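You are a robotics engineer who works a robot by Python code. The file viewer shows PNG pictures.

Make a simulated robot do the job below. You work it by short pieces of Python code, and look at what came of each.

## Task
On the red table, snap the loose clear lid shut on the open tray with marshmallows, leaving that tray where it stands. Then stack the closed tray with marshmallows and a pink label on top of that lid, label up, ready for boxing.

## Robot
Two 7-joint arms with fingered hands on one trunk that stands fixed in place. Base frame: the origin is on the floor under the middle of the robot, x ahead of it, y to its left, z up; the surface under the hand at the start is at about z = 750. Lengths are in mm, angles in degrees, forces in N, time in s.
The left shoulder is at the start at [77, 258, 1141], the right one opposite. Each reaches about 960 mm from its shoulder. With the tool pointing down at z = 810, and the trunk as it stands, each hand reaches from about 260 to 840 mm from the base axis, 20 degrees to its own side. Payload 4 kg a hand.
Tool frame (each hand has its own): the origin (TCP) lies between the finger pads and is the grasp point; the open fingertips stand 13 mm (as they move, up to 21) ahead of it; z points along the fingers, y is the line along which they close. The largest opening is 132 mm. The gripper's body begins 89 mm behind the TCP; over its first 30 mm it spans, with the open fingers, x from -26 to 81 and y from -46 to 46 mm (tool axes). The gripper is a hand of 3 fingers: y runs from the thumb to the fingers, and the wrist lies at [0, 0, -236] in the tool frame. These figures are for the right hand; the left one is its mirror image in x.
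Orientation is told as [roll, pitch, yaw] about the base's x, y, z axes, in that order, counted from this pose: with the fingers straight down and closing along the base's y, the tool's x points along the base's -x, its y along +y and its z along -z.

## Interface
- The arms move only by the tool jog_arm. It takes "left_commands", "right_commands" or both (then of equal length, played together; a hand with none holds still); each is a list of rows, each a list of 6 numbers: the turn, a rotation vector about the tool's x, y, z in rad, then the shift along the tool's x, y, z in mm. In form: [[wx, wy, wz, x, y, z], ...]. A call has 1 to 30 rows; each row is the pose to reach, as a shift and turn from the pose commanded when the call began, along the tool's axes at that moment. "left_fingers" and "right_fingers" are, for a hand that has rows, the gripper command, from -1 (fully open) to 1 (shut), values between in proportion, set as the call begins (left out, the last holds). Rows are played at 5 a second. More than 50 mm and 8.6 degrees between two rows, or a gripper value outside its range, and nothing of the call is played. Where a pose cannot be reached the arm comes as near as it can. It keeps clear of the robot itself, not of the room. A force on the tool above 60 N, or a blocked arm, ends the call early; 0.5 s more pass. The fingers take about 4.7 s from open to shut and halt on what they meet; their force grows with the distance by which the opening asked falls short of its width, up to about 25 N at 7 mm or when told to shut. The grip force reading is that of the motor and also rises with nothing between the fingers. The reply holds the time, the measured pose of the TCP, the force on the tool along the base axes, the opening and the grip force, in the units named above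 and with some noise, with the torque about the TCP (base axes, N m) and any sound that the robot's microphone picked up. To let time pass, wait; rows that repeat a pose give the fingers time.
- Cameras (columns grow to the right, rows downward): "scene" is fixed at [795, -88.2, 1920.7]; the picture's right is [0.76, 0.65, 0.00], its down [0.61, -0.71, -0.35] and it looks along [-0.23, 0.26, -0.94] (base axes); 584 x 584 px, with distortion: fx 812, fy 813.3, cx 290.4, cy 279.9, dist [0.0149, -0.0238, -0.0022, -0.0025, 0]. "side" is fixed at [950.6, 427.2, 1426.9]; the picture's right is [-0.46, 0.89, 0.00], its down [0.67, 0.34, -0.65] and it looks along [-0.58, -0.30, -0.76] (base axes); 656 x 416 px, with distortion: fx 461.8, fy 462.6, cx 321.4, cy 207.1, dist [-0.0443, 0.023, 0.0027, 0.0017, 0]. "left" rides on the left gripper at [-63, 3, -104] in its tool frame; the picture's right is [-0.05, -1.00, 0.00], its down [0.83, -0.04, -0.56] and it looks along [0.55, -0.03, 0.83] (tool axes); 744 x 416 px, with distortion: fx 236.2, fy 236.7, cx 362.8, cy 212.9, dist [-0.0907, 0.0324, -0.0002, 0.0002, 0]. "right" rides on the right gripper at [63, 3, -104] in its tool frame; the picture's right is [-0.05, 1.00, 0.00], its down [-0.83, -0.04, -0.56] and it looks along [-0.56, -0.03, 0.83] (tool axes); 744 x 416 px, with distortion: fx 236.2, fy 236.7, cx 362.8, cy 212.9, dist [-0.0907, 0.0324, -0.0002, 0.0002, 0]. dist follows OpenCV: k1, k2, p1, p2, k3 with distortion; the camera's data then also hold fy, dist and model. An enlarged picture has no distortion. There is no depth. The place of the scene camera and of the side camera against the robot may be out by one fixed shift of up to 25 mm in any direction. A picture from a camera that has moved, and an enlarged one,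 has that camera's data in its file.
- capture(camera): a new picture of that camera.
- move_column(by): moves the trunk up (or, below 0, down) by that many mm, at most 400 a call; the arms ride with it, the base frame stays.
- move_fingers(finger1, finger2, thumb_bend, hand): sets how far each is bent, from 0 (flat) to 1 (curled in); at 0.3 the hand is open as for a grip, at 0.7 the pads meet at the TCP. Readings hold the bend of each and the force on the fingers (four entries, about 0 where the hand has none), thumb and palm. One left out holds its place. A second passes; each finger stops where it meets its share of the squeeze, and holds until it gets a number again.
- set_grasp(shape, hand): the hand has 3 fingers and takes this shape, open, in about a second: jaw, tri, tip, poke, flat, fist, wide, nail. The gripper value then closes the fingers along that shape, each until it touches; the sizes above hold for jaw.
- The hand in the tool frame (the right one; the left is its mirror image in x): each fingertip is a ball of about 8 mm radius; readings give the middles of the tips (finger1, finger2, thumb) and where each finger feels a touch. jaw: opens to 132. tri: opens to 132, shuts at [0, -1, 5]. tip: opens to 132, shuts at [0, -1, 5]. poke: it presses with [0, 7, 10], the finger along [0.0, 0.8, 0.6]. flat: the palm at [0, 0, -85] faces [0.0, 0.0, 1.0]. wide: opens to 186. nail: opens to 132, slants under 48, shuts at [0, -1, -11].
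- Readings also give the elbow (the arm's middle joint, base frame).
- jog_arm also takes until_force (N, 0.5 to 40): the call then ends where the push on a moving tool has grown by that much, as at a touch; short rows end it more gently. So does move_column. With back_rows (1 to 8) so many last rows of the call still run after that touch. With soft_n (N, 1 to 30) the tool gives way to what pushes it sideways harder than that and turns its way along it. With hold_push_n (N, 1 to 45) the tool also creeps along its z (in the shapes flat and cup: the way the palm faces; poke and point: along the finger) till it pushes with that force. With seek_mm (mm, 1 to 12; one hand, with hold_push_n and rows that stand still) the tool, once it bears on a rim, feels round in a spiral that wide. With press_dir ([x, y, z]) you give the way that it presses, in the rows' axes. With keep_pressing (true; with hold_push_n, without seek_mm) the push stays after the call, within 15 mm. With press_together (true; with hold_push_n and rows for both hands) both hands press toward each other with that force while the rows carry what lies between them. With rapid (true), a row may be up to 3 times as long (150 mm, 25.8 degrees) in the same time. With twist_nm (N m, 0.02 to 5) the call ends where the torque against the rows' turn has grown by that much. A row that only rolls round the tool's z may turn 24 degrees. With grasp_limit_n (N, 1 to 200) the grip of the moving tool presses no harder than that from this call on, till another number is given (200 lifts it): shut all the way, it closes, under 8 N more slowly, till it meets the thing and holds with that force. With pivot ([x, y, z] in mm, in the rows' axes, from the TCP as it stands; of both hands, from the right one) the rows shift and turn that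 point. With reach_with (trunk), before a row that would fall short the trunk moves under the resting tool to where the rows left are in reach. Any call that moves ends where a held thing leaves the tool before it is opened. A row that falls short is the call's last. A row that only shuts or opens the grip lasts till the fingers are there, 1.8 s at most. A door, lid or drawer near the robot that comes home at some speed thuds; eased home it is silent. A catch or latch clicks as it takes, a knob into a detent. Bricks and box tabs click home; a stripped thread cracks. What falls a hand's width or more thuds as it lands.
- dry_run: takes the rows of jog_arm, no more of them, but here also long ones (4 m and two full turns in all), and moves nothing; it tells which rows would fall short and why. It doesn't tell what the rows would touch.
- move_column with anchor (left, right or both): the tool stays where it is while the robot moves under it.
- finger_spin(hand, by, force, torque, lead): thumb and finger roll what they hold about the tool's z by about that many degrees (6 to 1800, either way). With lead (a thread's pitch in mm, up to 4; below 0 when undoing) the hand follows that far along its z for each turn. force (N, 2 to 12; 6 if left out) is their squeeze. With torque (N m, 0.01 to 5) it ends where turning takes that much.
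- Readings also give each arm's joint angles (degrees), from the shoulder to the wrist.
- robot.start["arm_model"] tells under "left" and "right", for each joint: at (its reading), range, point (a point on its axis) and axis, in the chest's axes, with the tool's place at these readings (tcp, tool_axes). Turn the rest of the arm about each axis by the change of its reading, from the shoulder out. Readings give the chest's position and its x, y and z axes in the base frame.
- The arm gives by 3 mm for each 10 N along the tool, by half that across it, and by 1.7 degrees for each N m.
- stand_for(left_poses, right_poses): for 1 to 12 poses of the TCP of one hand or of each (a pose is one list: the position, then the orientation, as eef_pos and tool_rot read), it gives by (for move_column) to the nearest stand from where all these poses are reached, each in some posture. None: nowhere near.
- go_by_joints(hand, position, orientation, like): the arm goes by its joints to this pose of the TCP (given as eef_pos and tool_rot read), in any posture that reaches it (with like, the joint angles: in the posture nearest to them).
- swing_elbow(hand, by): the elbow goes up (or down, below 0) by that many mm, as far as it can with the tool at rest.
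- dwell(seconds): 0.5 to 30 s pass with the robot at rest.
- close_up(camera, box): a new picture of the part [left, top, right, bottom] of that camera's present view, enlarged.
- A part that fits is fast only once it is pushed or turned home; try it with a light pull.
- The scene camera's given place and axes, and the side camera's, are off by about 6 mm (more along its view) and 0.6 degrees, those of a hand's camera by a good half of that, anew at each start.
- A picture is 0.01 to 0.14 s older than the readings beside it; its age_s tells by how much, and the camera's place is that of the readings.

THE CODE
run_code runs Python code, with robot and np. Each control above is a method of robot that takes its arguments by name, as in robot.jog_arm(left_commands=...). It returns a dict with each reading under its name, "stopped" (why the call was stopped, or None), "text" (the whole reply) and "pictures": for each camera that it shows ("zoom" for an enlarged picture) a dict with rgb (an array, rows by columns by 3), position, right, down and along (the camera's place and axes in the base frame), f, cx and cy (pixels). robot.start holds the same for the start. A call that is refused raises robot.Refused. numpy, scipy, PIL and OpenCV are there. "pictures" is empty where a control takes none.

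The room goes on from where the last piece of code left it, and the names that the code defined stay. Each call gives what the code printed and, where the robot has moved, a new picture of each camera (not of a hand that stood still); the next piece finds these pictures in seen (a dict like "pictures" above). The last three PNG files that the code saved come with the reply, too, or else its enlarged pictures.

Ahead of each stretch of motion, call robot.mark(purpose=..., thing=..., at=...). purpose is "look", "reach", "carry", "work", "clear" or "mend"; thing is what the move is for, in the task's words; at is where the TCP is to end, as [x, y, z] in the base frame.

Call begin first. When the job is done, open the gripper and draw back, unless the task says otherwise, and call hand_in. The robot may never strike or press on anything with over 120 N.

Request:
begin()

```text
The code runs in /workdir/runs/start0.
time_s: 0.0
left_eef_pos: [368.1, 429.6, 945.5]
left_tool_rot: [-0.1, 0.1, 0.2]
left_force: [0.7, 0.0, 0.2]
left_torque: [0.02, 0.01, 0.01]
left_grip_width: 132.1
left_grasp_force: 0.0
left_shape: jaw
left_bend: [0.3, 0.3, 0.3]
left_finger forces: [0.0, 0.0, 0.0, 0.0, 0.0, 0.0]
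left_fingertips: [[-12.2, 74.4, 5.5], [12.5, 73.7, 5.0], [0.0, -74.5, 4.2]]
left_joint angles: [35.4, 122.6, -33.4, 125.2, -67.9, 69.0, -74.8]
left_elbow: [33.3, 549.8, 1305.1]
right_eef_pos: [565.5, 19.8, 1030.4]
right_tool_rot: [0.0, 0.0, 0.0]
right_force: [0.3, -1.9, 1.0]
right_torque: [-0.01, -0.02, 0.0]
right_grip_width: 131.9
right_grasp_force: 0.1
right_shape: jaw
right_bend: [0.3, 0.3, 0.3]
right_finger forces: [0.0, 0.1, 0.0, 0.1, 0.0, 0.0]
right_fingertips: [[12.1, 73.9, 5.1], [-12.0, 74.0, 4.7], [-0.1, -75.4, 4.3]]
right_joint angles: [95.1, 12.4, -64.5, 96.2, 85.7, -114.5, -8.6]
right_elbow: [413.4, -302.5, 1115.8]
trunk travel left (down, up): [-180.0, 282.0]
chest position: [42.0, 2.3, 1147.0]
chest axes: [[0.9786, -0.0006, -0.2056], [0.0002, 1.0, -0.0018], [0.2056, 0.0017, 0.9786]]
at 0 s; pictures: scene, right, left, side
```

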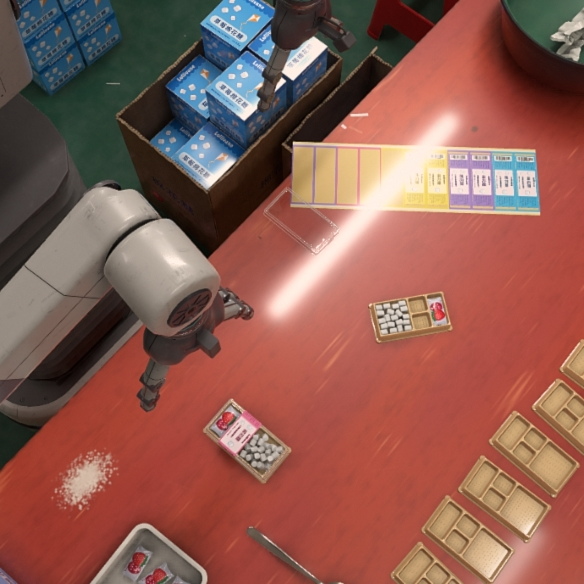

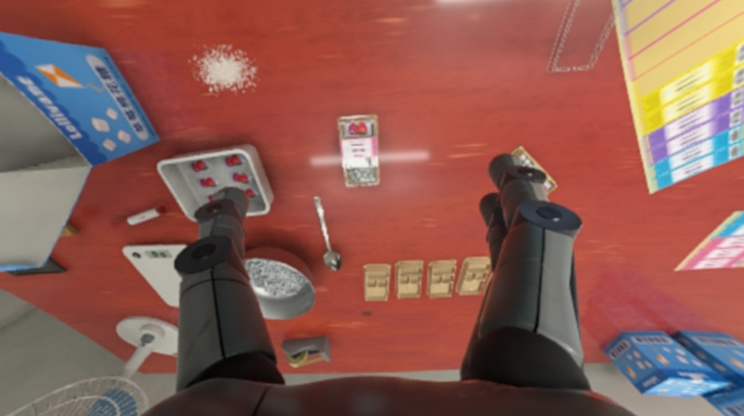

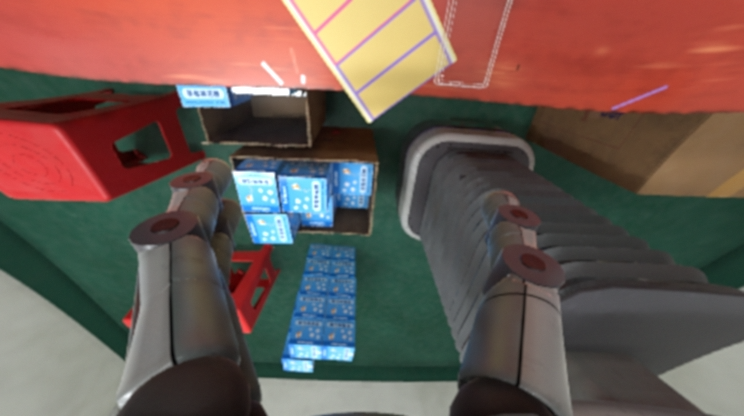

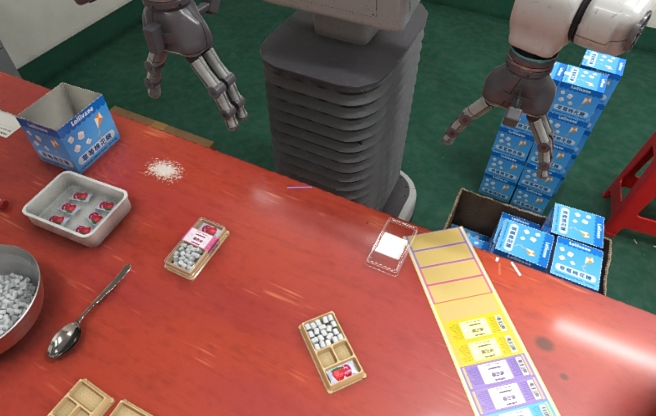

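```python
import cv2
from PIL import Image
print(robot.start.keys())
for k,v in robot.start['pictures'].items():
    print(k,{a:b for a,b in v.items() if a!='rgb'})
Z={}
def zoom(cam,box,name):
    r=robot.close_up(camera=cam,box=box)
    p=r['pictures']['zoom']; Z[name]=p
    Image.fromarray(p['rgb']).save(name+'.png')
    print(name,p['rgb'].shape,{a:b for a,b in p.items() if a!='rgb'})
    return p
zoom('scene',[250,170,350,270],'sc_lid')
zoom('scene',[360,265,460,365],'sc_open')
zoom('scene',[195,388,300,493],'sc_closed')
```

```text
dict_keys(['stopped', 'text', 'time_s', 'left_eef_pos', 'left_tool_rot', 'left_force', 'left_torque', 'left_grip_width', 'left_grasp_force', 'left_shape', 'left_bend', 'left_finger forces', 'left_fingertips', 'left_joint angles', 'left_elbow', 'right_eef_pos', 'right_tool_rot', 'right_force', 'right_torque', 'right_grip_width', 'right_grasp_force', 'right_shape', 'right_bend', 'right_finger forces', 'right_fingertips', 'right_joint angles', 'right_elbow', 'trunk travel left (down, up)', 'chest position', 'chest axes', 'pictures', 'arm_model'])
scene {'position': array([ 795. ,  -88.2, 1920.7]), 'right': array([0.7559, 0.6547, 0.    ]), 'down': array([ 0.6139, -0.7088, -0.3474]), 'along': array([-0.2274,  0.2626, -0.9377]), 'f': 812.0, 'cx': 290.4, 'cy': 279.9, 'fy': 813.3, 'dist': array([ 0.0149, -0.0238, -0.0022, -0.0025,  0.    ]), 'model': 'radial', 'age_s': 0.04}
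right {'position': array([ 503.1,   23. , 1134.1]), 'right': array([ 0.0513,  0.9986, -0.0014]), 'down': array([ 0.8313, -0.042 ,  0.5543]), 'along': array([ 0.5535, -0.0296, -0.8324]), 'f': 236.2, 'cx': 362.8, 'cy': 212.9, 'fy': 236.7, 'dist': array([-0.0907,  0.0324, -0.0002,  0.0002,  0.    ]), 'model': 'radial', 'age_s': 0.045}
left {'position': array([ 432.5,  432.5, 1047.6]), 'right': array([ 0.0537, -0.9986,  0.0022]), 'down': array([-0.8299, -0.0434,  0.5561]), 'along': array([-0.5553, -0.0316, -0.8311]), 'f': 236.2, 'cx': 362.8, 'cy': 212.9, 'fy': 236.7, 'dist': array([-0.0907,  0.0324, -0.0002,  0.0002,  0.    ]), 'model': 'radial', 'age_s': 0.023}
side {'position': array([ 950.6,  427.2, 1426.9]), 'right': array([-0.4552,  0.8904,  0.    ]), 'down': array([ 0.6736,  0.3444, -0.654 ]), 'along': array([-0.5823, -0.2977, -0.7565]), 'f': 461.8, 'cx': 321.4, 'cy': 207.1, 'fy': 462.6, 'dist': array([-0.0443,  0.023 ,  0.0027,  0.0017,  0.    ]), 'model': 'radial', 'age_s': 0.02}
sc_lid (584, 584, 3) {'position': array([ 795. ,  -88.2, 1920.7]), 'right': array([0.7559, 0.6547, 0.    ]), 'down': array([ 0.6139, -0.7088, -0.3474]), 'along': array([-0.2274,  0.2626, -0.9377]), 'f': 4743.1, 'cx': 235.7, 'cy': 640.9, 'age_s': 0.04}
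sc_open (584, 584, 3) {'position': array([ 795. ,  -88.2, 1920.7]), 'right': array([0.7559, 0.6547, 0.    ]), 'down': array([ 0.6139, -0.7088, -0.3474]), 'along': array([-0.2274,  0.2626, -0.9377]), 'f': 4735.1, 'cx': -406.3, 'cy': 87.0, 'age_s': 0.04}
sc_closed (584, 584, 3) {'position': array([ 795. ,  -88.2, 1920.7]), 'right': array([0.7559, 0.6547, 0.    ]), 'down': array([ 0.6139, -0.7088, -0.3474]), 'along': array([-0.2274,  0.2626, -0.9377]), 'f': 4514.4, 'cx': 529.9, 'cy': -600.1, 'age_s': 0.04}
at 0 s; pictures: sc_lid.png, sc_open.png, sc_closed.png
```

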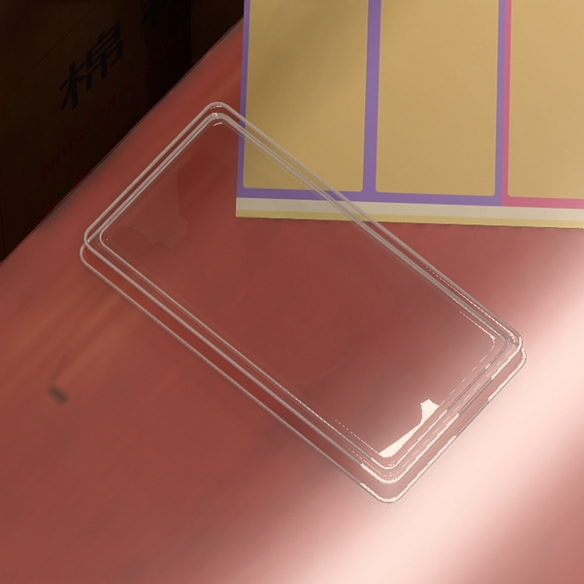

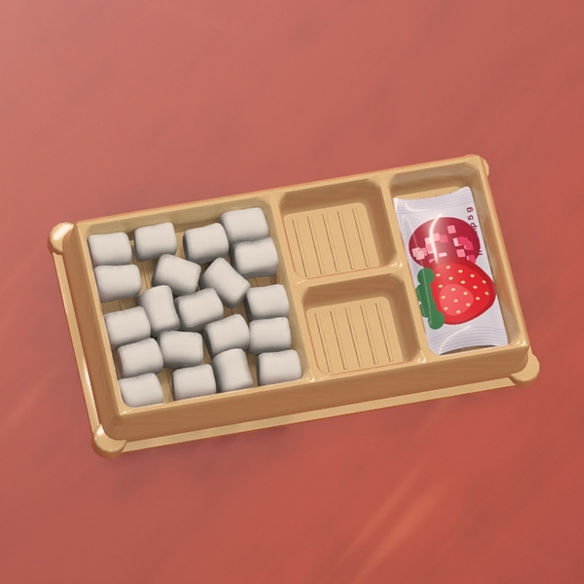

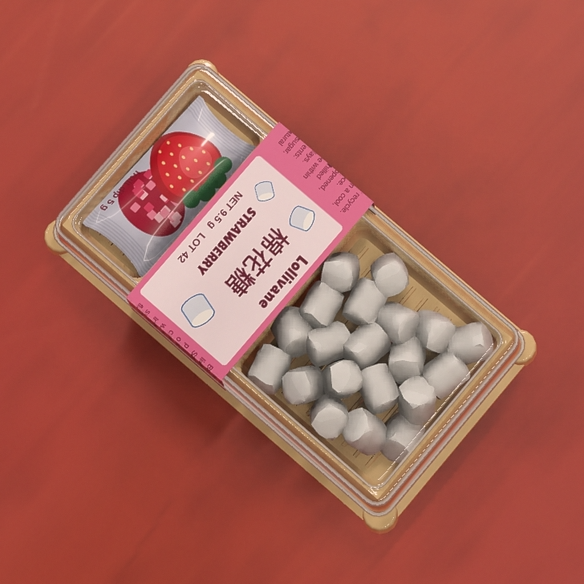

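```python
zoom('side',[352,207,432,287],'sd_lid')
zoom('side',[285,303,380,398],'sd_open')
zoom('side',[155,207,237,289],'sd_closed')
```

```text
sd_lid (418, 656, 3) {'position': array([ 950.6,  427.2, 1426.9]), 'right': array([-0.4552,  0.8904,  0.    ]), 'down': array([ 0.6736,  0.3444, -0.654 ]), 'along': array([-0.5823, -0.2977, -0.7565]), 'f': 2412.8, 'cx': -41.3, 'cy': 0.8, 'age_s': 0.02}
sd_open (418, 656, 3) {'position': array([ 950.6,  427.2, 1426.9]), 'right': array([-0.4552,  0.8904,  0.    ]), 'down': array([ 0.6736,  0.3444, -0.654 ]), 'along': array([-0.5823, -0.2977, -0.7565]), 'f': 2019.5, 'cx': 279.7, 'cy': -418.9, 'age_s': 0.02}
sd_closed (418, 656, 3) {'position': array([ 950.6,  427.2, 1426.9]), 'right': array([-0.4552,  0.8904,  0.    ]), 'down': array([ 0.6736,  0.3444, -0.654 ]), 'along': array([-0.5823, -0.2977, -0.7565]), 'f': 2344.1, 'cx': 968.1, 'cy': 1.2, 'age_s': 0.02}
at 0 s; pictures: sd_lid.png, sd_open.png, sd_closed.png
```

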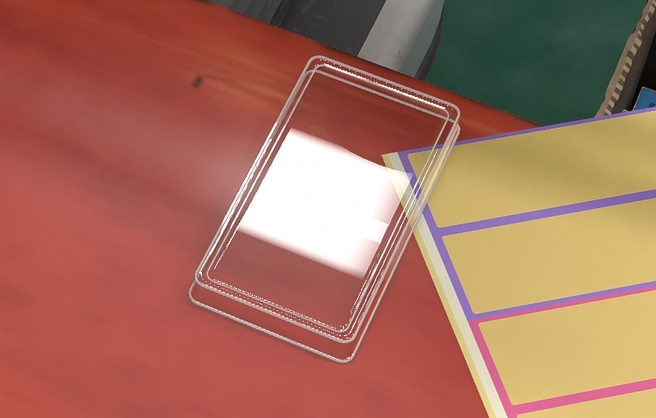

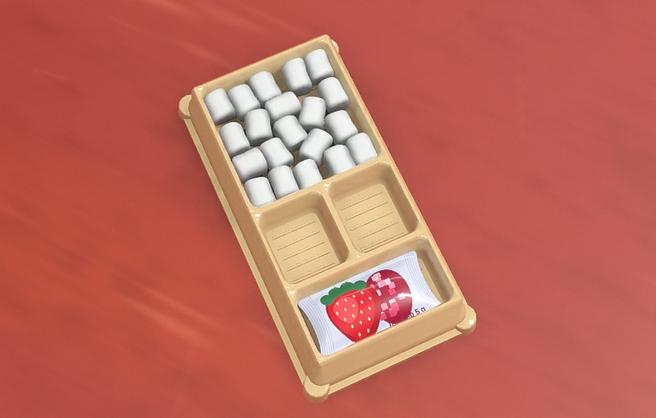

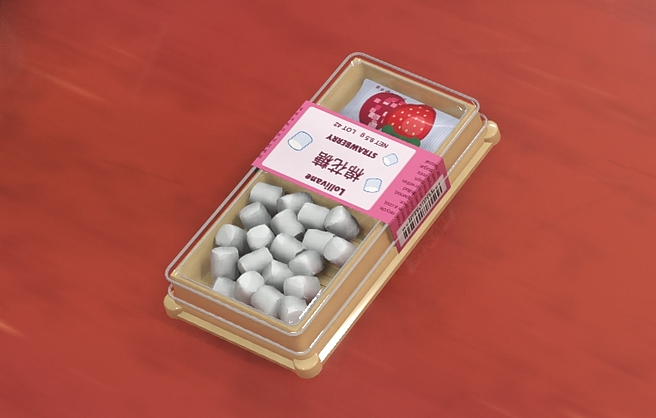

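```python
def ray(p,uv):
    u,v=uv
    fx=p['f']; fy=p.get('fy',fx)
    if 'dist' in p and p['dist'] is not None:
        K=np.array([[fx,0,p['cx']],[0,fy,p['cy']],[0,0,1]],float)
        x,y=cv2.undistortPointsIter(np.array([[[u,v]]],float),K,np.array(p['dist'],float),None,None,(cv2.TERM_CRITERIA_COUNT|cv2.TERM_CRITERIA_EPS,100,1e-10))[0,0]
    else:
        x=(u-p['cx'])/fx;y=(v-p['cy'])/fy
    d=np.array(p['along'])+x*np.array(p['right'])+y*np.array(p['down'])
    return np.array(p['position'],float),d/np.linalg.norm(d)
def onz(p,uv,z):
    o,d=ray(p,uv); return o+d*(z-o[2])/d[2]
def proj(p,P):
    P=np.atleast_2d(P)-np.array(p['position'])
    X=np.stack([P@p['right'],P@p['down'],P@p['along']],1)
    fx=p['f']; fy=p.get('fy',fx)
    K=np.array([[fx,0,p['cx']],[0,fy,p['cy']],[0,0,1]],float)
    d=np.array(p['dist'],float) if 'dist' in p else np.zeros(5)
    return cv2.projectPoints(X.astype(float),np.zeros(3),np.zeros(3),K,d)[0][:,0]
def tri(*obs):
    A=np.zeros((3,3));b=np.zeros(3);R=[]
    for p,uv in obs:
        o,d=ray(p,uv);M=np.eye(3)-np.outer(d,d);A+=M;b+=M@o;R.append((o,M))
    X=np.linalg.solve(A,b)
    return X.round(1),[round(float(np.linalg.norm(M@(X-o))),1) for o,M in R]
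np.set_printoptions(suppress=True,precision=2,linewidth=160)
print('open top corners')
for a,b in [((77,220),(192,88)),((481,153),(297,354)),((528,346),(466,300)),((118,417),(329,35))]:
    pass
# scene order: (77,220) marsh end +y..., match by geometry
for uv in [(77,220),(481,153),(528,346),(118,417)]: print('sc',onz(Z['sc_open'],uv,770))
for uv in [(192,88),(329,35),(466,300),(318,370)]: print('sd',onz(Z['sd_open'],uv,770))
print('feet')
for uv in [(62,238),(478,168),(525,370),(108,441)]: print('sc',onz(Z['sc_open'],uv,753))
for uv in [(190,108),(329,48),(464,320),(316,389)]: print('sd',onz(Z['sd_open'],uv,753))
print('lid bottom')
for uv in [(76,254),(215,112),(531,358),(390,507)]: print('sc',onz(Z['sc_lid'],uv,750))
for uv in [(187,298),(312,72),(464,124),(351,366)]: print('sd',onz(Z['sd_lid'],uv,750))
print('closed feet')
for uv in [(59,237),(203,73),(521,347),(379,516)]: print('sc',onz(Z['sc_closed'],uv,753))
for uv in [(175,305),(489,132),(308,365)]: print('sd',onz(Z['sd_closed'],uv,753))
zoom('right',[310,105,410,195],'r_closed')
zoom('right',[530,0,640,90],'r_lid')
zoom('left',[410,0,540,100],'l_lid')
```

```text
open top corners
sc [633.47 287.71 770.  ]
sc [700.75 370.11 770.  ]
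sc [741.27 336.39 770.  ]
sc [674.28 253.57 770.  ]
sd [669.86 248.88 770.  ]
sd [629.23 282.84 770.  ]
sd [695.29 365.47 770.  ]
sd [737.82 332.25 770.  ]
feet
sc [631.23 286.86 753.  ]
sc [701.29 373.05 753.  ]
sc [743.78 336.99 753.  ]
sc [674.55 251.95 753.  ]
sd [669.79 247.38 753.  ]
sd [625.66 281.43 753.  ]
sd [695.21 366.   753.  ]
sd [738.12 331.94 753.  ]
lid bottom
sc [405.02 295.92 750.  ]
sc [405.42 352.99 750.  ]
sc [518.02 353.07 750.  ]
sc [517.25 295.23 750.  ]
sd [511.98 288.9  750.  ]
sd [401.72 290.08 750.  ]
sd [399.38 346.95 750.  ]
sd [511.97 347.44 750.  ]
closed feet
sc [570.79 -14.94 753.  ]
sc [570.07  41.03 753.  ]
sc [679.34  41.91 753.  ]
sc [679.9 -13.5 753. ]
sd [677.45 -16.85 753.  ]
sd [566.76  35.89 753.  ]
sd [676.03  38.42 753.  ]
r_closed (417, 744, 3) {'position': array([ 503.1,   23. , 1134.1]), 'right': array([ 0.05,  1.  , -0.  ]), 'down': array([ 0.83, -0.04,  0.55]), 'along': array([ 0.55, -0.03, -0.83]), 'f': 1067.2, 'cx': 385.0, 'cy': 497.4, 'age_s': 0.045}
r_lid (417, 744, 3) {'position': array([ 503.1,   23. , 1134.1]), 'right': array([ 0.05,  1.  , -0.  ]), 'down': array([ 0.83, -0.04,  0.55]), 'along': array([ 0.55, -0.03, -0.83]), 'f': 1015.5, 'cx': -638.8, 'cy': 973.6, 'age_s': 0.045}
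l_lid (417, 744, 3) {'position': array([ 432.5,  432.5, 1047.6]), 'right': array([ 0.05, -1.  ,  0.  ]), 'down': array([-0.83, -0.04,  0.56]), 'along': array([-0.56, -0.03, -0.83]), 'f': 886.8, 'cx': -73.2, 'cy': 849.6, 'age_s': 0.023}
at 0 s; pictures: r_closed.png, r_lid.png, l_lid.png
```

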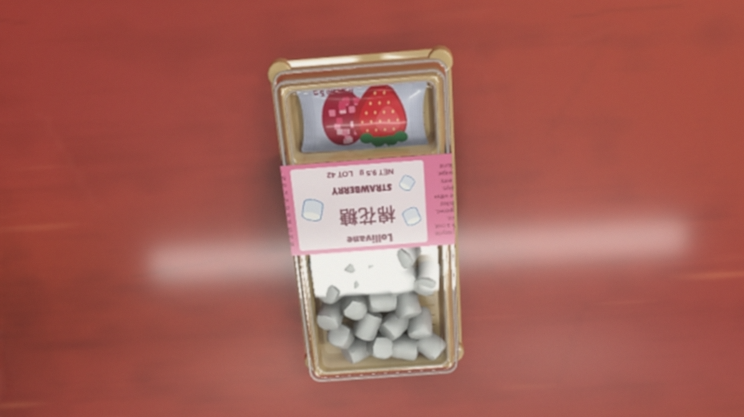

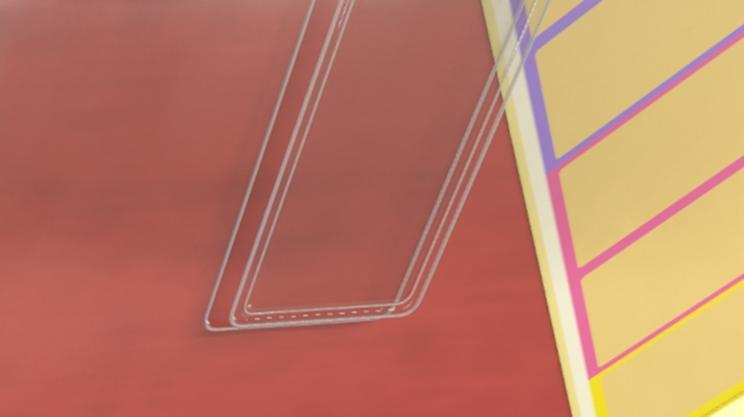

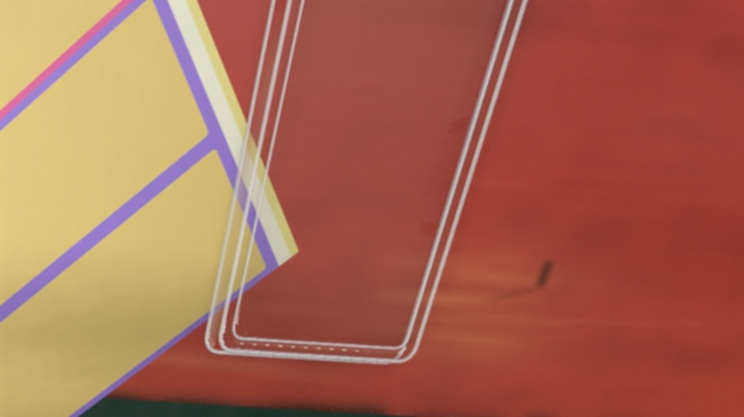

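```python
for z in (753,):
  for uv in [(279,71),(441,57),(455,352)]: print('r closed feet',onz(Z['r_closed'],uv,z))
for uv in [(204,331),(414,316)]: print('r lid bot',onz(Z['r_lid'],uv,750))
for uv in [(205,353),(413,363)]: print('l lid bot',onz(Z['l_lid'],uv,750))
print('sheet corner')
print(onz(Z['l_lid'],(298,251),750),onz(Z['sc_lid'],(236,216),750),onz(Z['sd_lid'],(382,154),750))
print('spot',onz(Z['l_lid'],(545,274),750),onz(Z['sc_lid'],(58,395),750),onz(Z['sd_lid'],(197,81),750))
print(tri((Z['sc_lid'],(236,216)),(Z['sd_lid'],(382,154))))
S=robot.start['pictures']
for k in S: Image.fromarray(S[k]['rgb']).resize((S[k]['rgb'].shape[1]*2,S[k]['rgb'].shape[0]*2),Image.BICUBIC).save('st_'+k+'.png')
print(robot.start['arm_model'])
```

```text
r closed feet [581.31 -17.51 753.  ]
r closed feet [579.64  37.41 753.  ]
r closed feet [689.28  40.47 753.  ]
r lid bot [525.81 290.81 750.  ]
r lid bot [525.11 355.6  750.  ]
l lid bot [413.29 348.95 750.  ]
l lid bot [414.02 286.91 750.  ]
sheet corner
[439.26 328.75 750.  ] [430.39 332.95 750.  ] [425.22 325.74 750.  ]
spot [437.7  257.63 750.  ] [428.97 261.62 750.  ] [424.5  254.71 750.  ]
(array([434.8, 327.9, 763. ]), [0.5, 0.5])
{'left': {'at': [35.43, 122.58, -33.37, 125.17, -67.94, 69.01, -74.77], 'range': [[-66.0, 170.0], [-23.0, 147.0], [-147.0, 147.0], [2.0, 144.0], [-164.0, 164.0], [-115.0, 115.0], [-172.0, 172.0]], 'point': [[35.4, 182.6, 0.6], [35.3, 256.1, 0.7], [3.3, 341.9, 45.4], [-41.5, 551.3, 153.3], [81.6, 549.5, 147.3], [307.2, 425.1, 102.4], [318.7, 425.3, 48.7]], 'axis': [[0.0004, -1.0, -0.0018], [0.8126, -0.0007, 0.5828], [0.3142, -0.8417, -0.4391], [-0.0369, 0.4513, -0.8916], [-0.9564, 0.2426, 0.1624], [0.2546, 0.9654, 0.0568], [-0.209, -0.0024, 0.9779]], 'slides': [False, False, False, False, False, False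, False], 'tcp': [356.6, 425.7, -128.7], 'tool_axes': [[-0.9779, -0.0019, -0.209], [-0.0024, 1.0, 0.002], [0.209, 0.0024, -0.9779]]}, 'right': {'at': [95.14, 12.41, -64.51, 96.19, 85.66, -114.48, -8.62], 'range': [[-66.0, 170.0], [-23.0, 147.0], [-147.0, 147.0], [2.0, 144.0], [-164.0, 164.0], [-115.0, 115.0], [-172.0, 172.0]], 'point': [[35.5, -186.7, -0.1], [35.5, -260.3, -0.2], [134.6, -282.1, 9.0], [370.6, -305.4, 44.8], [407.2, -202.0, 101.1], [482.0, 15.8, 224.8], [493.5, 15.9, 171.0]], 'axis': [[0.0004, -1.0, -0.0018], [0.0935, 0.0018, -0.9956], [0.9724, -0.2147, 0.0909], [-0.1763, -0.422, 0.8893], [0.0467, 0.8988, 0.4358], [0.9671, -0.15, 0.2056], [0.2083, 0.0024, -0.9781]], 'slides': [False, False, False, False, False, False, False], 'tcp': [531.2, 16.3, -6.3], 'tool_axes': [[-0.9781, 0.0001, -0.2083], [-0.0004, 1.0, 0.0023], [0.2083, 0.0024, -0.9781]]}}
at 0 s; pictures: st_right.png, st_left.png, st_side.png
```

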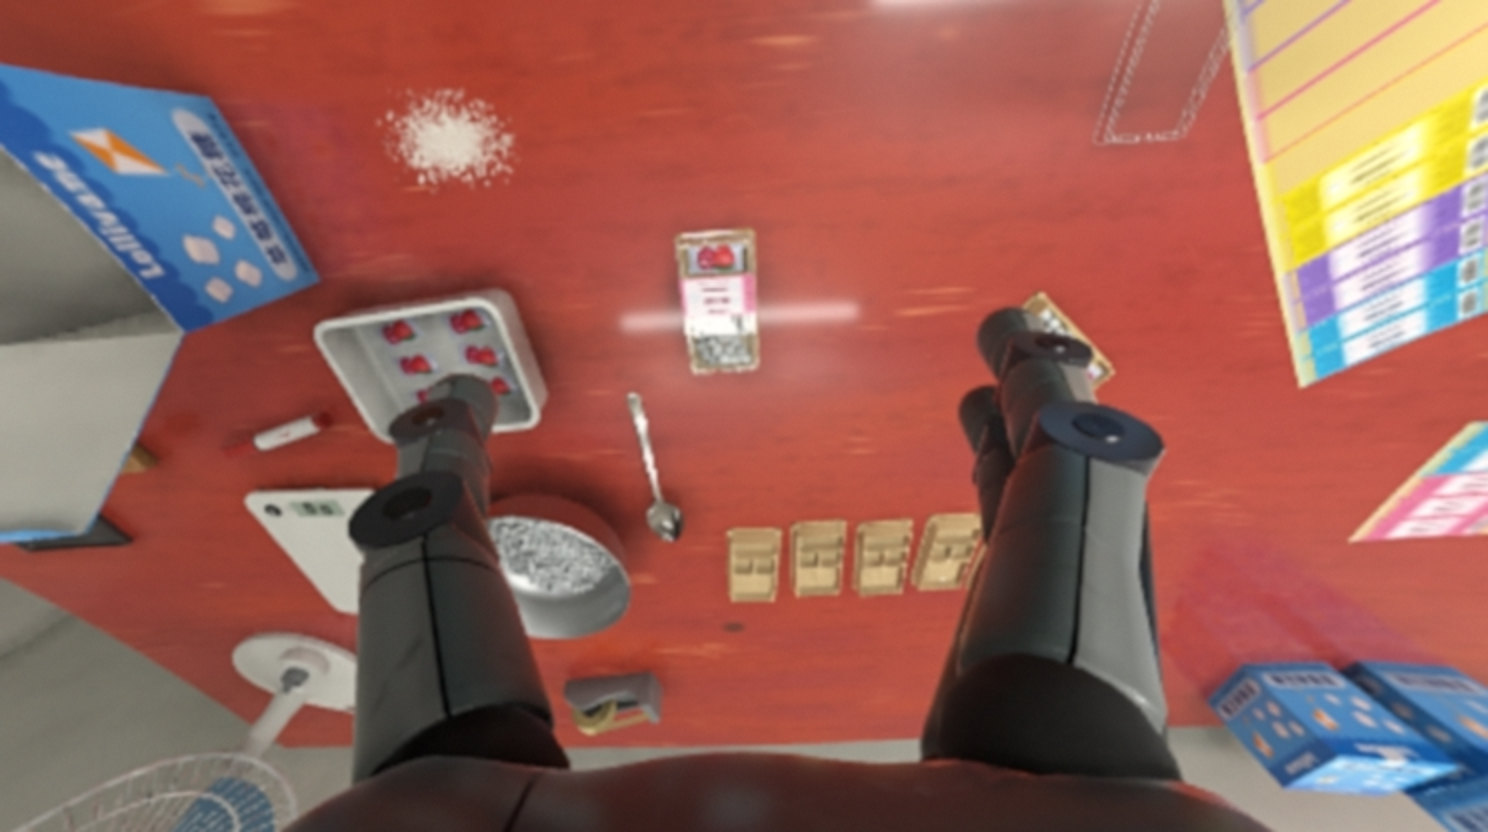

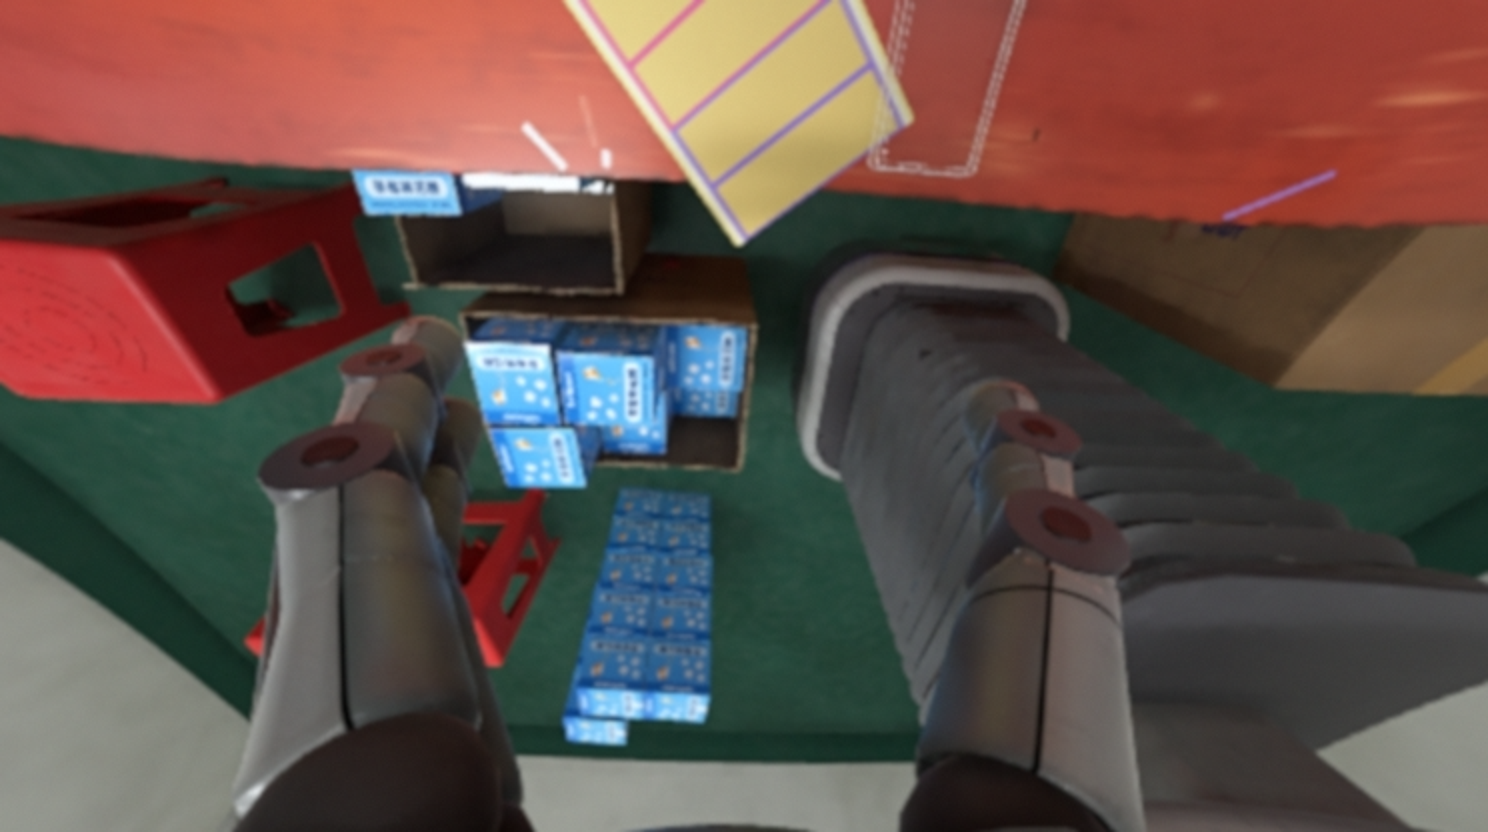

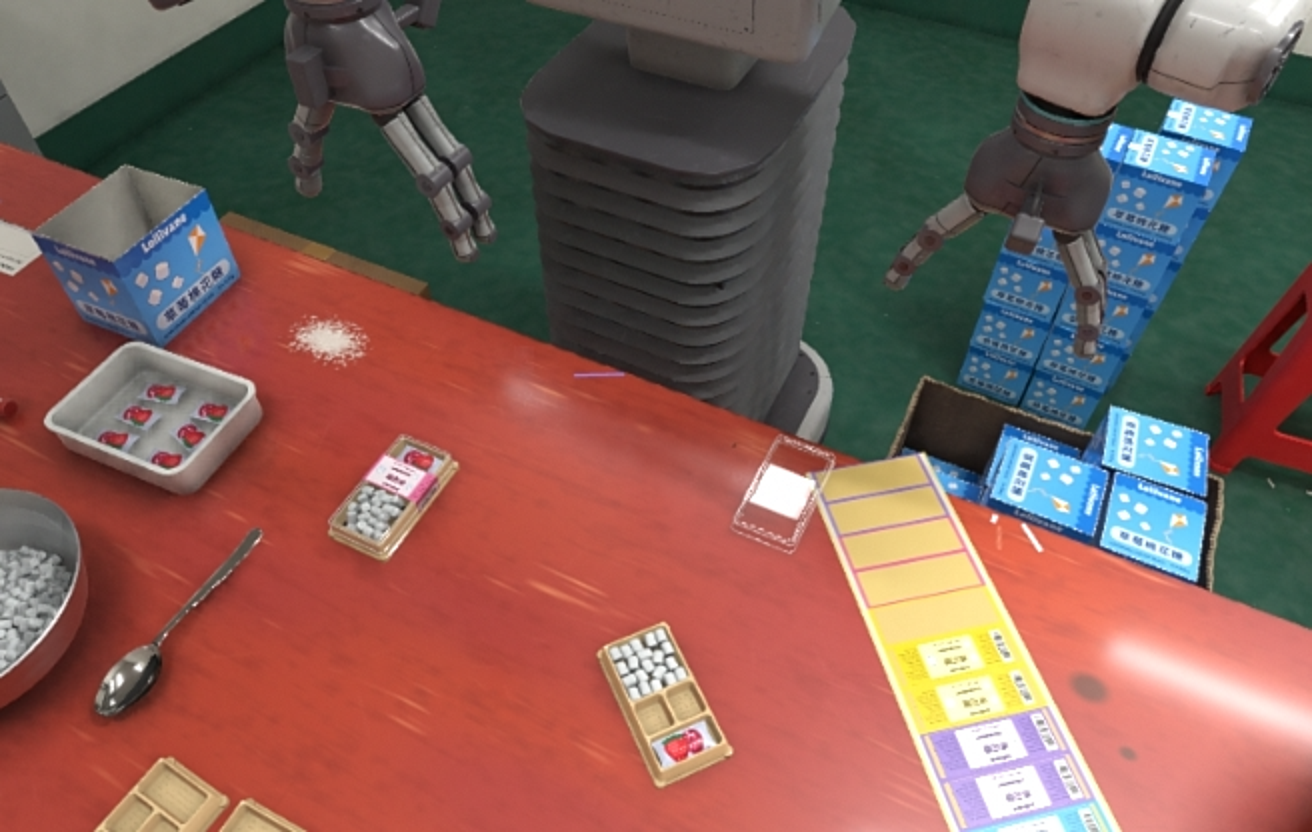

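```python
def crop(name,box,s,out):
    im=Image.fromarray(Z[name]['rgb']).crop(box)
    im=im.resize((im.width*s,im.height*s),Image.LANCZOS); im.save(out+'.png')
crop('sd_lid',(170,40,480,380),3,'a')
crop('sd_closed',(150,40,510,390),3,'b')
crop('sc_lid',(60,85,545,520),2,'c')
```

```text
at 0 s; pictures: a.png, b.png, c.png
```

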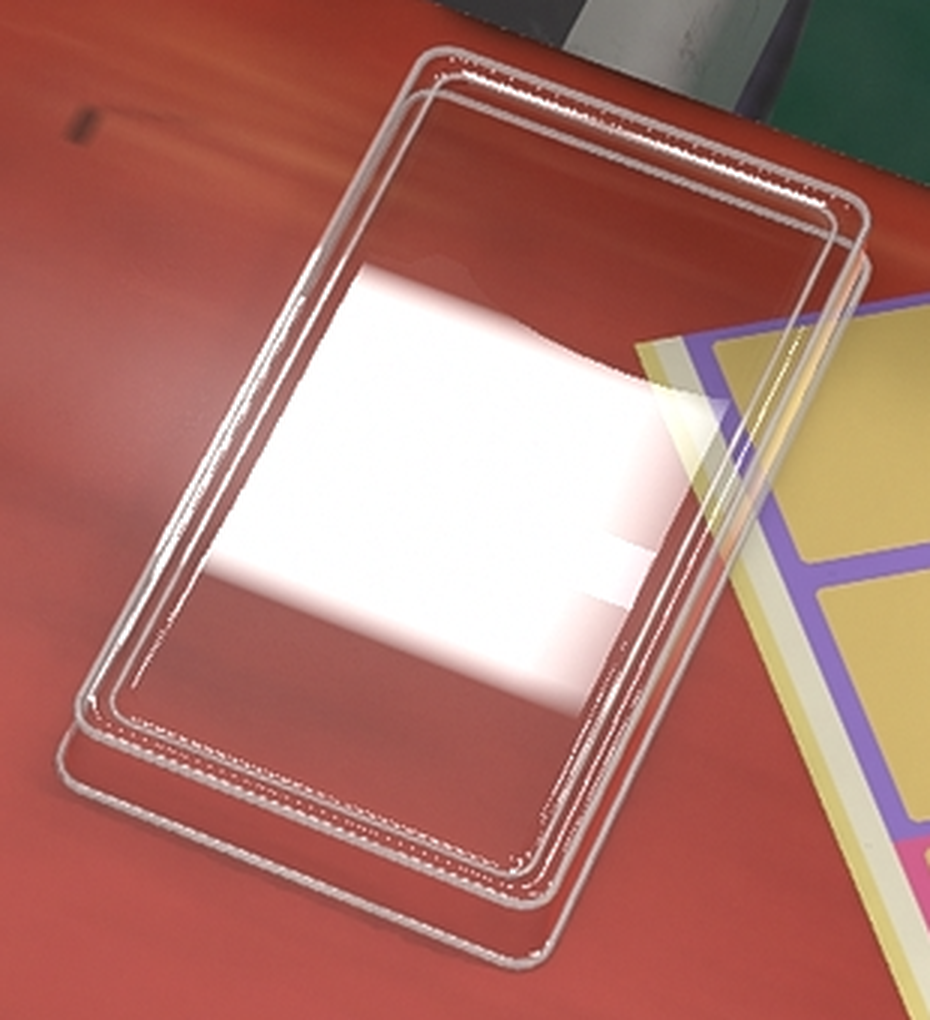

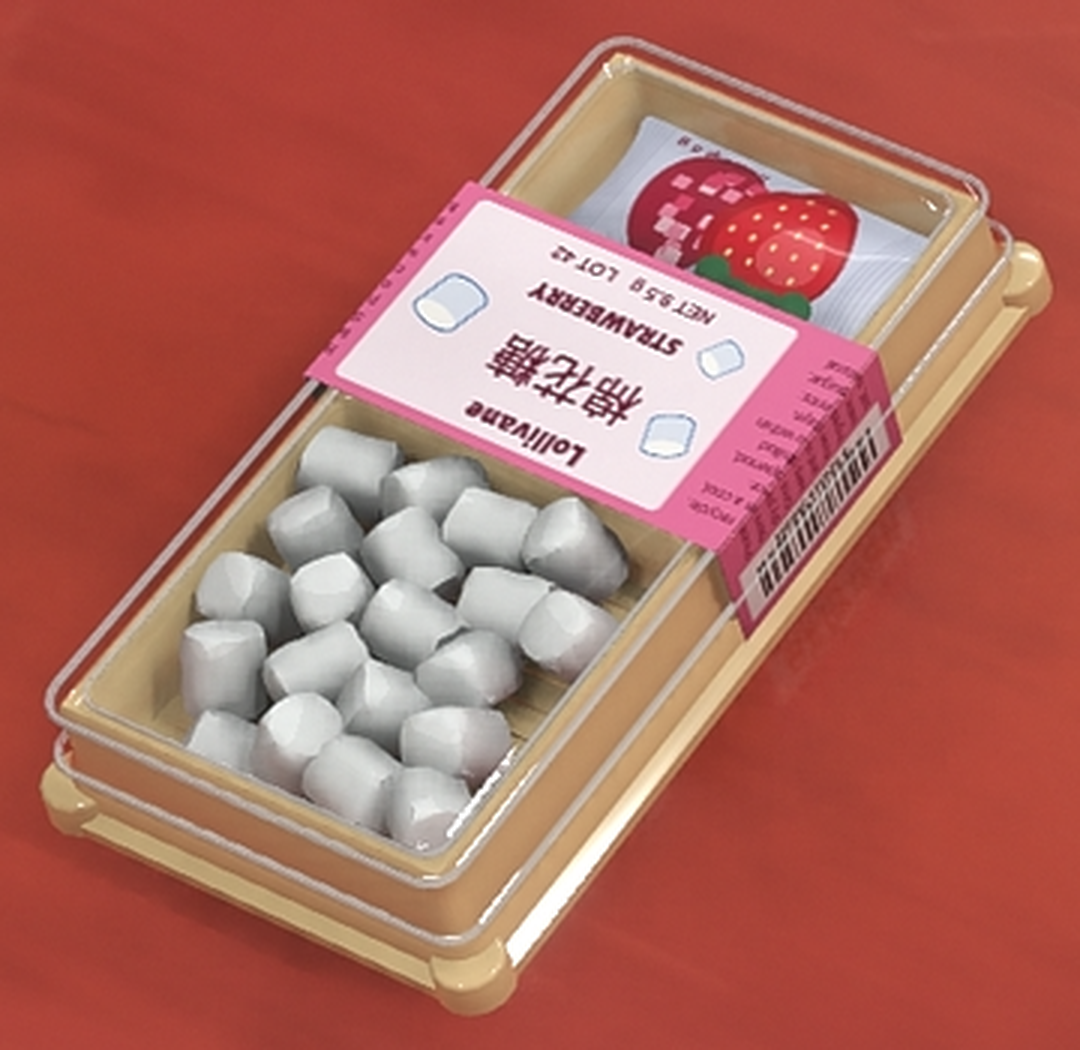

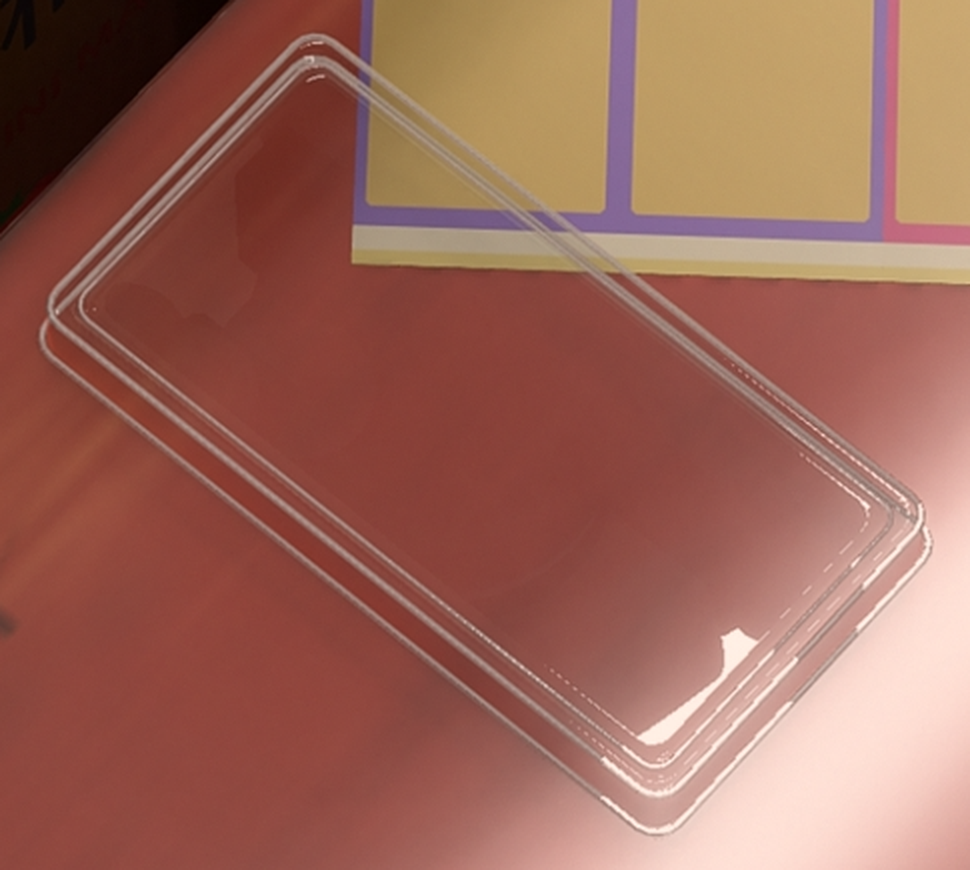

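```python
from scipy.spatial.transform import Rotation as Rot
R0=np.diag([-1.,1,-1])
def Rt(rpy): return Rot.from_euler('xyz',rpy,degrees=True).as_matrix()@R0
def tips(r,h): return np.array(r[h+'_eef_pos'])+np.array(r[h+'_fingertips'])@Rt(r[h+'_tool_rot']).T
def zq(cam,box,name):
    p=robot.close_up(camera=cam,box=[int(b) for b in box])['pictures']['zoom']; Z[name]=p; return p
st=robot.start
tiles=[]
for cam in ('scene','side'):
    for h in ('left','right'):
        T=tips(st,h); uv=proj(S[cam],T); c=(uv.min(0)+uv.max(0))/2; w=max(np.ptp(uv,axis=0).max()/2+20,40)
        H,W=S[cam]['rgb'].shape[:2]
        box=[max(0,c[0]-w),max(0,c[1]-w*(1 if cam=='scene' else .64)),min(W,c[0]+w),min(H,c[1]+w*(1 if cam=='scene' else .64))]
        p=zq(cam,box,cam+'_'+h+'_tips'); im=p['rgb'].copy()
        for t,q in zip(T,proj(p,T)):
            rr=8*p['f']/((t-p['position'])@p['along'])
            cv2.circle(im,(int(q[0]),int(q[1])),int(rr),(0,255,0),1)
        print(cam,h,proj(p,T))
        tiles.append(im)
Image.fromarray(np.hstack(tiles[:2])).save('a.png');Image.fromarray(np.hstack(tiles[2:])).save('b.png')
print(robot.stand_for(right_poses=[[633,11,785,0,0,0],[692,308,805,0,0,50]])['text'])
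print(robot.stand_for(left_poses=[[469,320,772,0,0,0],[633,11,785,0,0,0],[692,308,785,0,0,50]])['text'])
```

```text
scene left [[484.62 157.82]
 [415.73 110.48]
 [103.41 476.99]]
scene right [[430.78  81.77]
 [494.22 134.23]
 [ 93.34 504.72]]
side left [[549.07 297.7 ]
 [560.54 246.26]
 [ 98.32 127.21]]
side right [[553.77 250.58]
 [504.2  299.35]
 [107.18 125.89]]
by: None
by: None
at 0 s; pictures: scene, side, a.png, b.png
```

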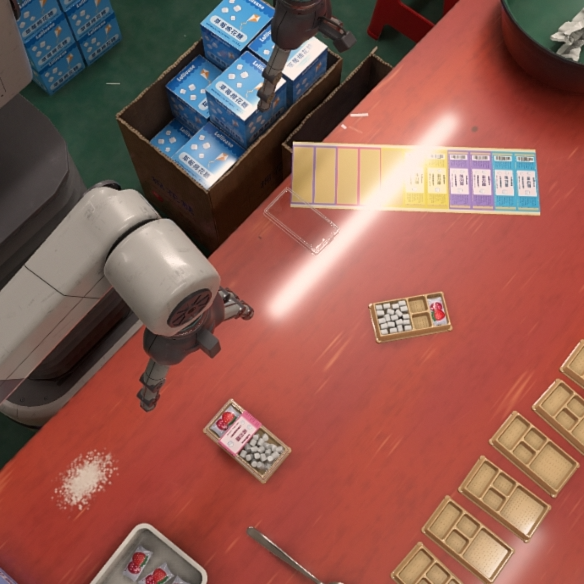

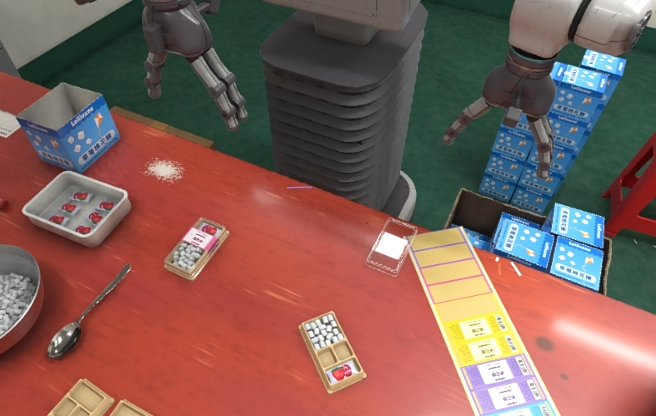

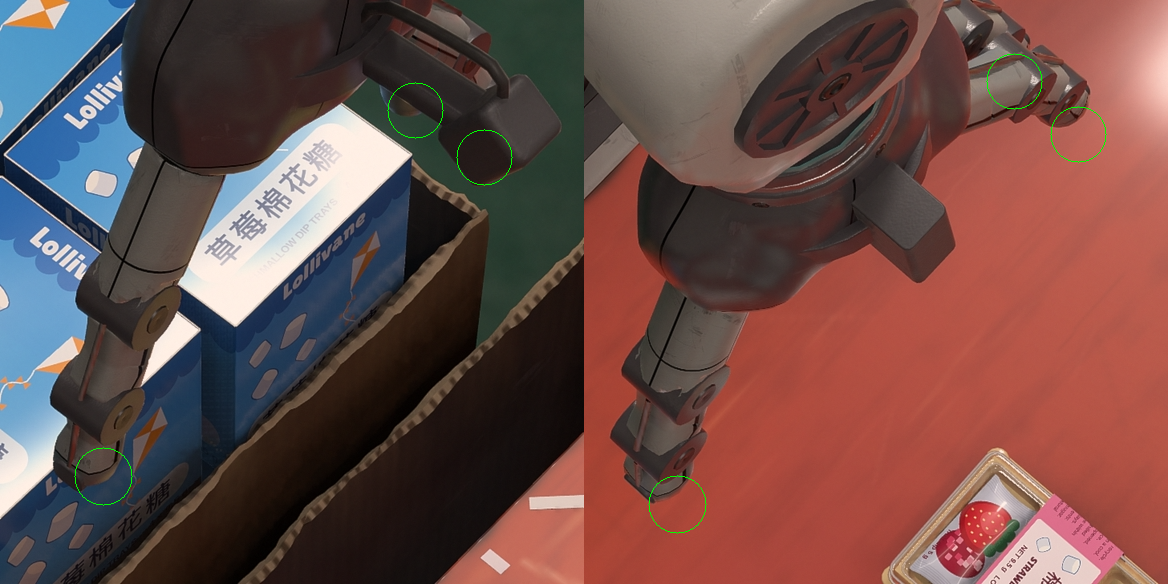

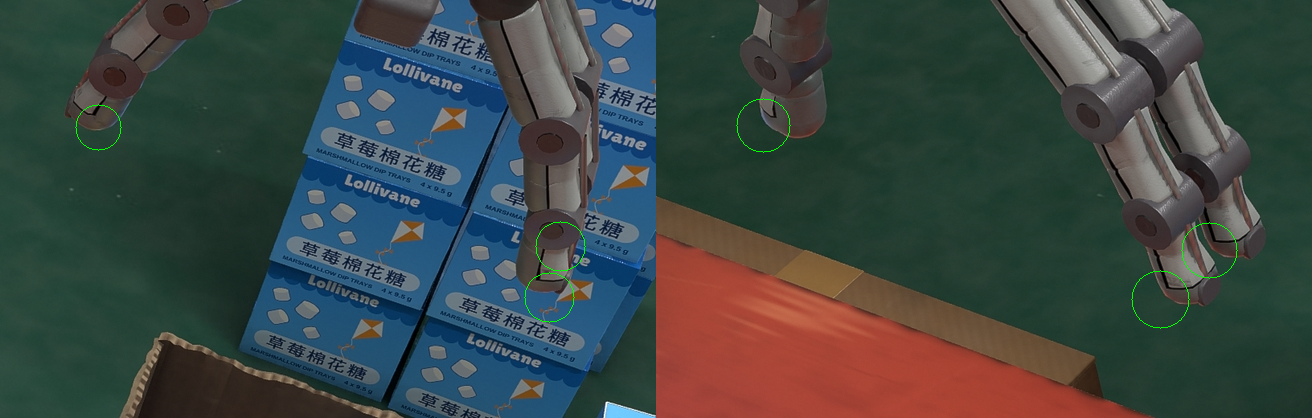

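```python
last=robot.start
def rowsto(h,poses,base=None):
    p0,R_0=(np.array(last[h+'_eef_pos']),Rt(last[h+'_tool_rot'])) if base is None else base
    out=[]
    for q in poses:
        R=Rt(q[3:6]); out.append(list(Rot.from_matrix(R_0.T@R).as_rotvec())+list(R_0.T@(np.array(q[:3])-p0)))
    return [[float(x) for x in r] for r in out]
for h,qs in (('left',[[469,320,772,0,0,0],[633,11,785,0,0,0],[692,308,785,0,0,50],[692,308,830,0,0,50],[692,308,785,0,0,-130]]),('right',[[633,11,785,0,0,0],[692,308,805,0,0,50],[692,308,805,0,0,-130],[469,320,772,0,0,0]])):
    for q in qs:
        print(h,q,robot.stand_for(**{h+'_poses':[q]})['text'])
        print('   ',robot.dry_run(**{h+'_commands':rowsto(h,[q])})['text'])
```

```text
left [469, 320, 772, 0, 0, 0] by: 0.0
    every row is in reach
left fingertips at the last pose, as now bent (base frame): [[481.0, 393.0, 769.0], [457.0, 393.0, 769.0], [468.0, 244.0, 769.0]]
left [633, 11, 785, 0, 0, 0] by: 100.0
    left hand would fall short: row 1 (row 1: the arm would meet the other arm; short by 167.0 mm and 0.0 degrees; the last pose is in reach with the trunk moved by 50.0 mm; with reach_with the robot looks for a place from which the rows are in reach)
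left fingertips at the last pose, as now bent (base frame): [[644.0, 84.0, 782.0], [620.0, 84.0, 781.0], [632.0, -65.0, 782.0]]
left [692, 308, 785, 0, 0, 50] by: -100.0
    every row is in reach
left fingertips at the last pose, as now bent (base frame): [[643.0, 363.0, 782.0], [627.0, 345.0, 782.0], [749.0, 258.0, 783.0]]
left [692, 308, 830, 0, 0, 50] by: -100.0
    every row is in reach
left fingertips at the last pose, as now bent (base frame): [[642.0, 363.0, 827.0], [627.0, 345.0, 827.0], [749.0, 258.0, 828.0]]
left [692, 308, 785, 0, 0, -130] by: -100.0
    left hand would fall short: row 1 (row 1: joint 1, 7 at its end (1 is at the shoulder); short by 72.0 mm and 24.0 degrees; another posture of the arm reaches the last pose; with reach_with the robot looks for a place from which the rows are in reach)
left fingertips at the last pose, as now bent (base frame): [[740.0, 250.0, 782.0], [756.0, 268.0, 782.0], [634.0, 355.0, 783.0]]
right [633, 11, 785, 0, 0, 0] by: -100.0
    every row is in reach
right fingertips at the last pose, as now bent (base frame): [[619.0, 84.0, 781.0], [643.0, 84.0, 781.0], [631.0, -65.0, 782.0]]
right [692, 308, 805, 0, 0, 50] by: None
    right hand would fall short: row 1 (row 1: joint 2 at its end (1 is at the shoulder); short by 161.0 mm and 21.0 degrees; no clear posture reaches the last pose from here; with reach_with the robot looks for a place from which the rows are in reach)
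right fingertips at the last pose, as now bent (base frame): [[626.0, 345.0, 801.0], [641.0, 364.0, 801.0], [748.0, 259.0, 802.0]]
right [692, 308, 805, 0, 0, -130] by: None
    right hand would fall short: row 1 (row 1: joint 2 at its end (1 is at the shoulder); short by 159.0 mm and 53.0 degrees; no clear posture reaches the last pose from here; with reach_with the robot looks for a place from which the rows are in reach)
right fingertips at the last pose, as now bent (base frame): [[755.0, 269.0, 801.0], [739.0, 250.0, 801.0], [633.0, 355.0, 802.0]]
right [469, 320, 772, 0, 0, 0] by: None
    right hand would fall short: row 1 (row 1: joint 2 at its end (1 is at the shoulder); short by 63.0 mm and 0.0 degrees; no clear posture reaches the last pose from here; it does with the tool turned by [15.0, 0.0, 0.0] degrees about the base axes; with reach_with the robot looks for a place from which the rows are in reach)
right fingertips at the last pose, as now bent (base frame): [[455.0, 393.0, 768.0], [479.0, 393.0, 768.0], [467.0, 244.0, 769.0]]
at 0 s; pictures: scene, side
```

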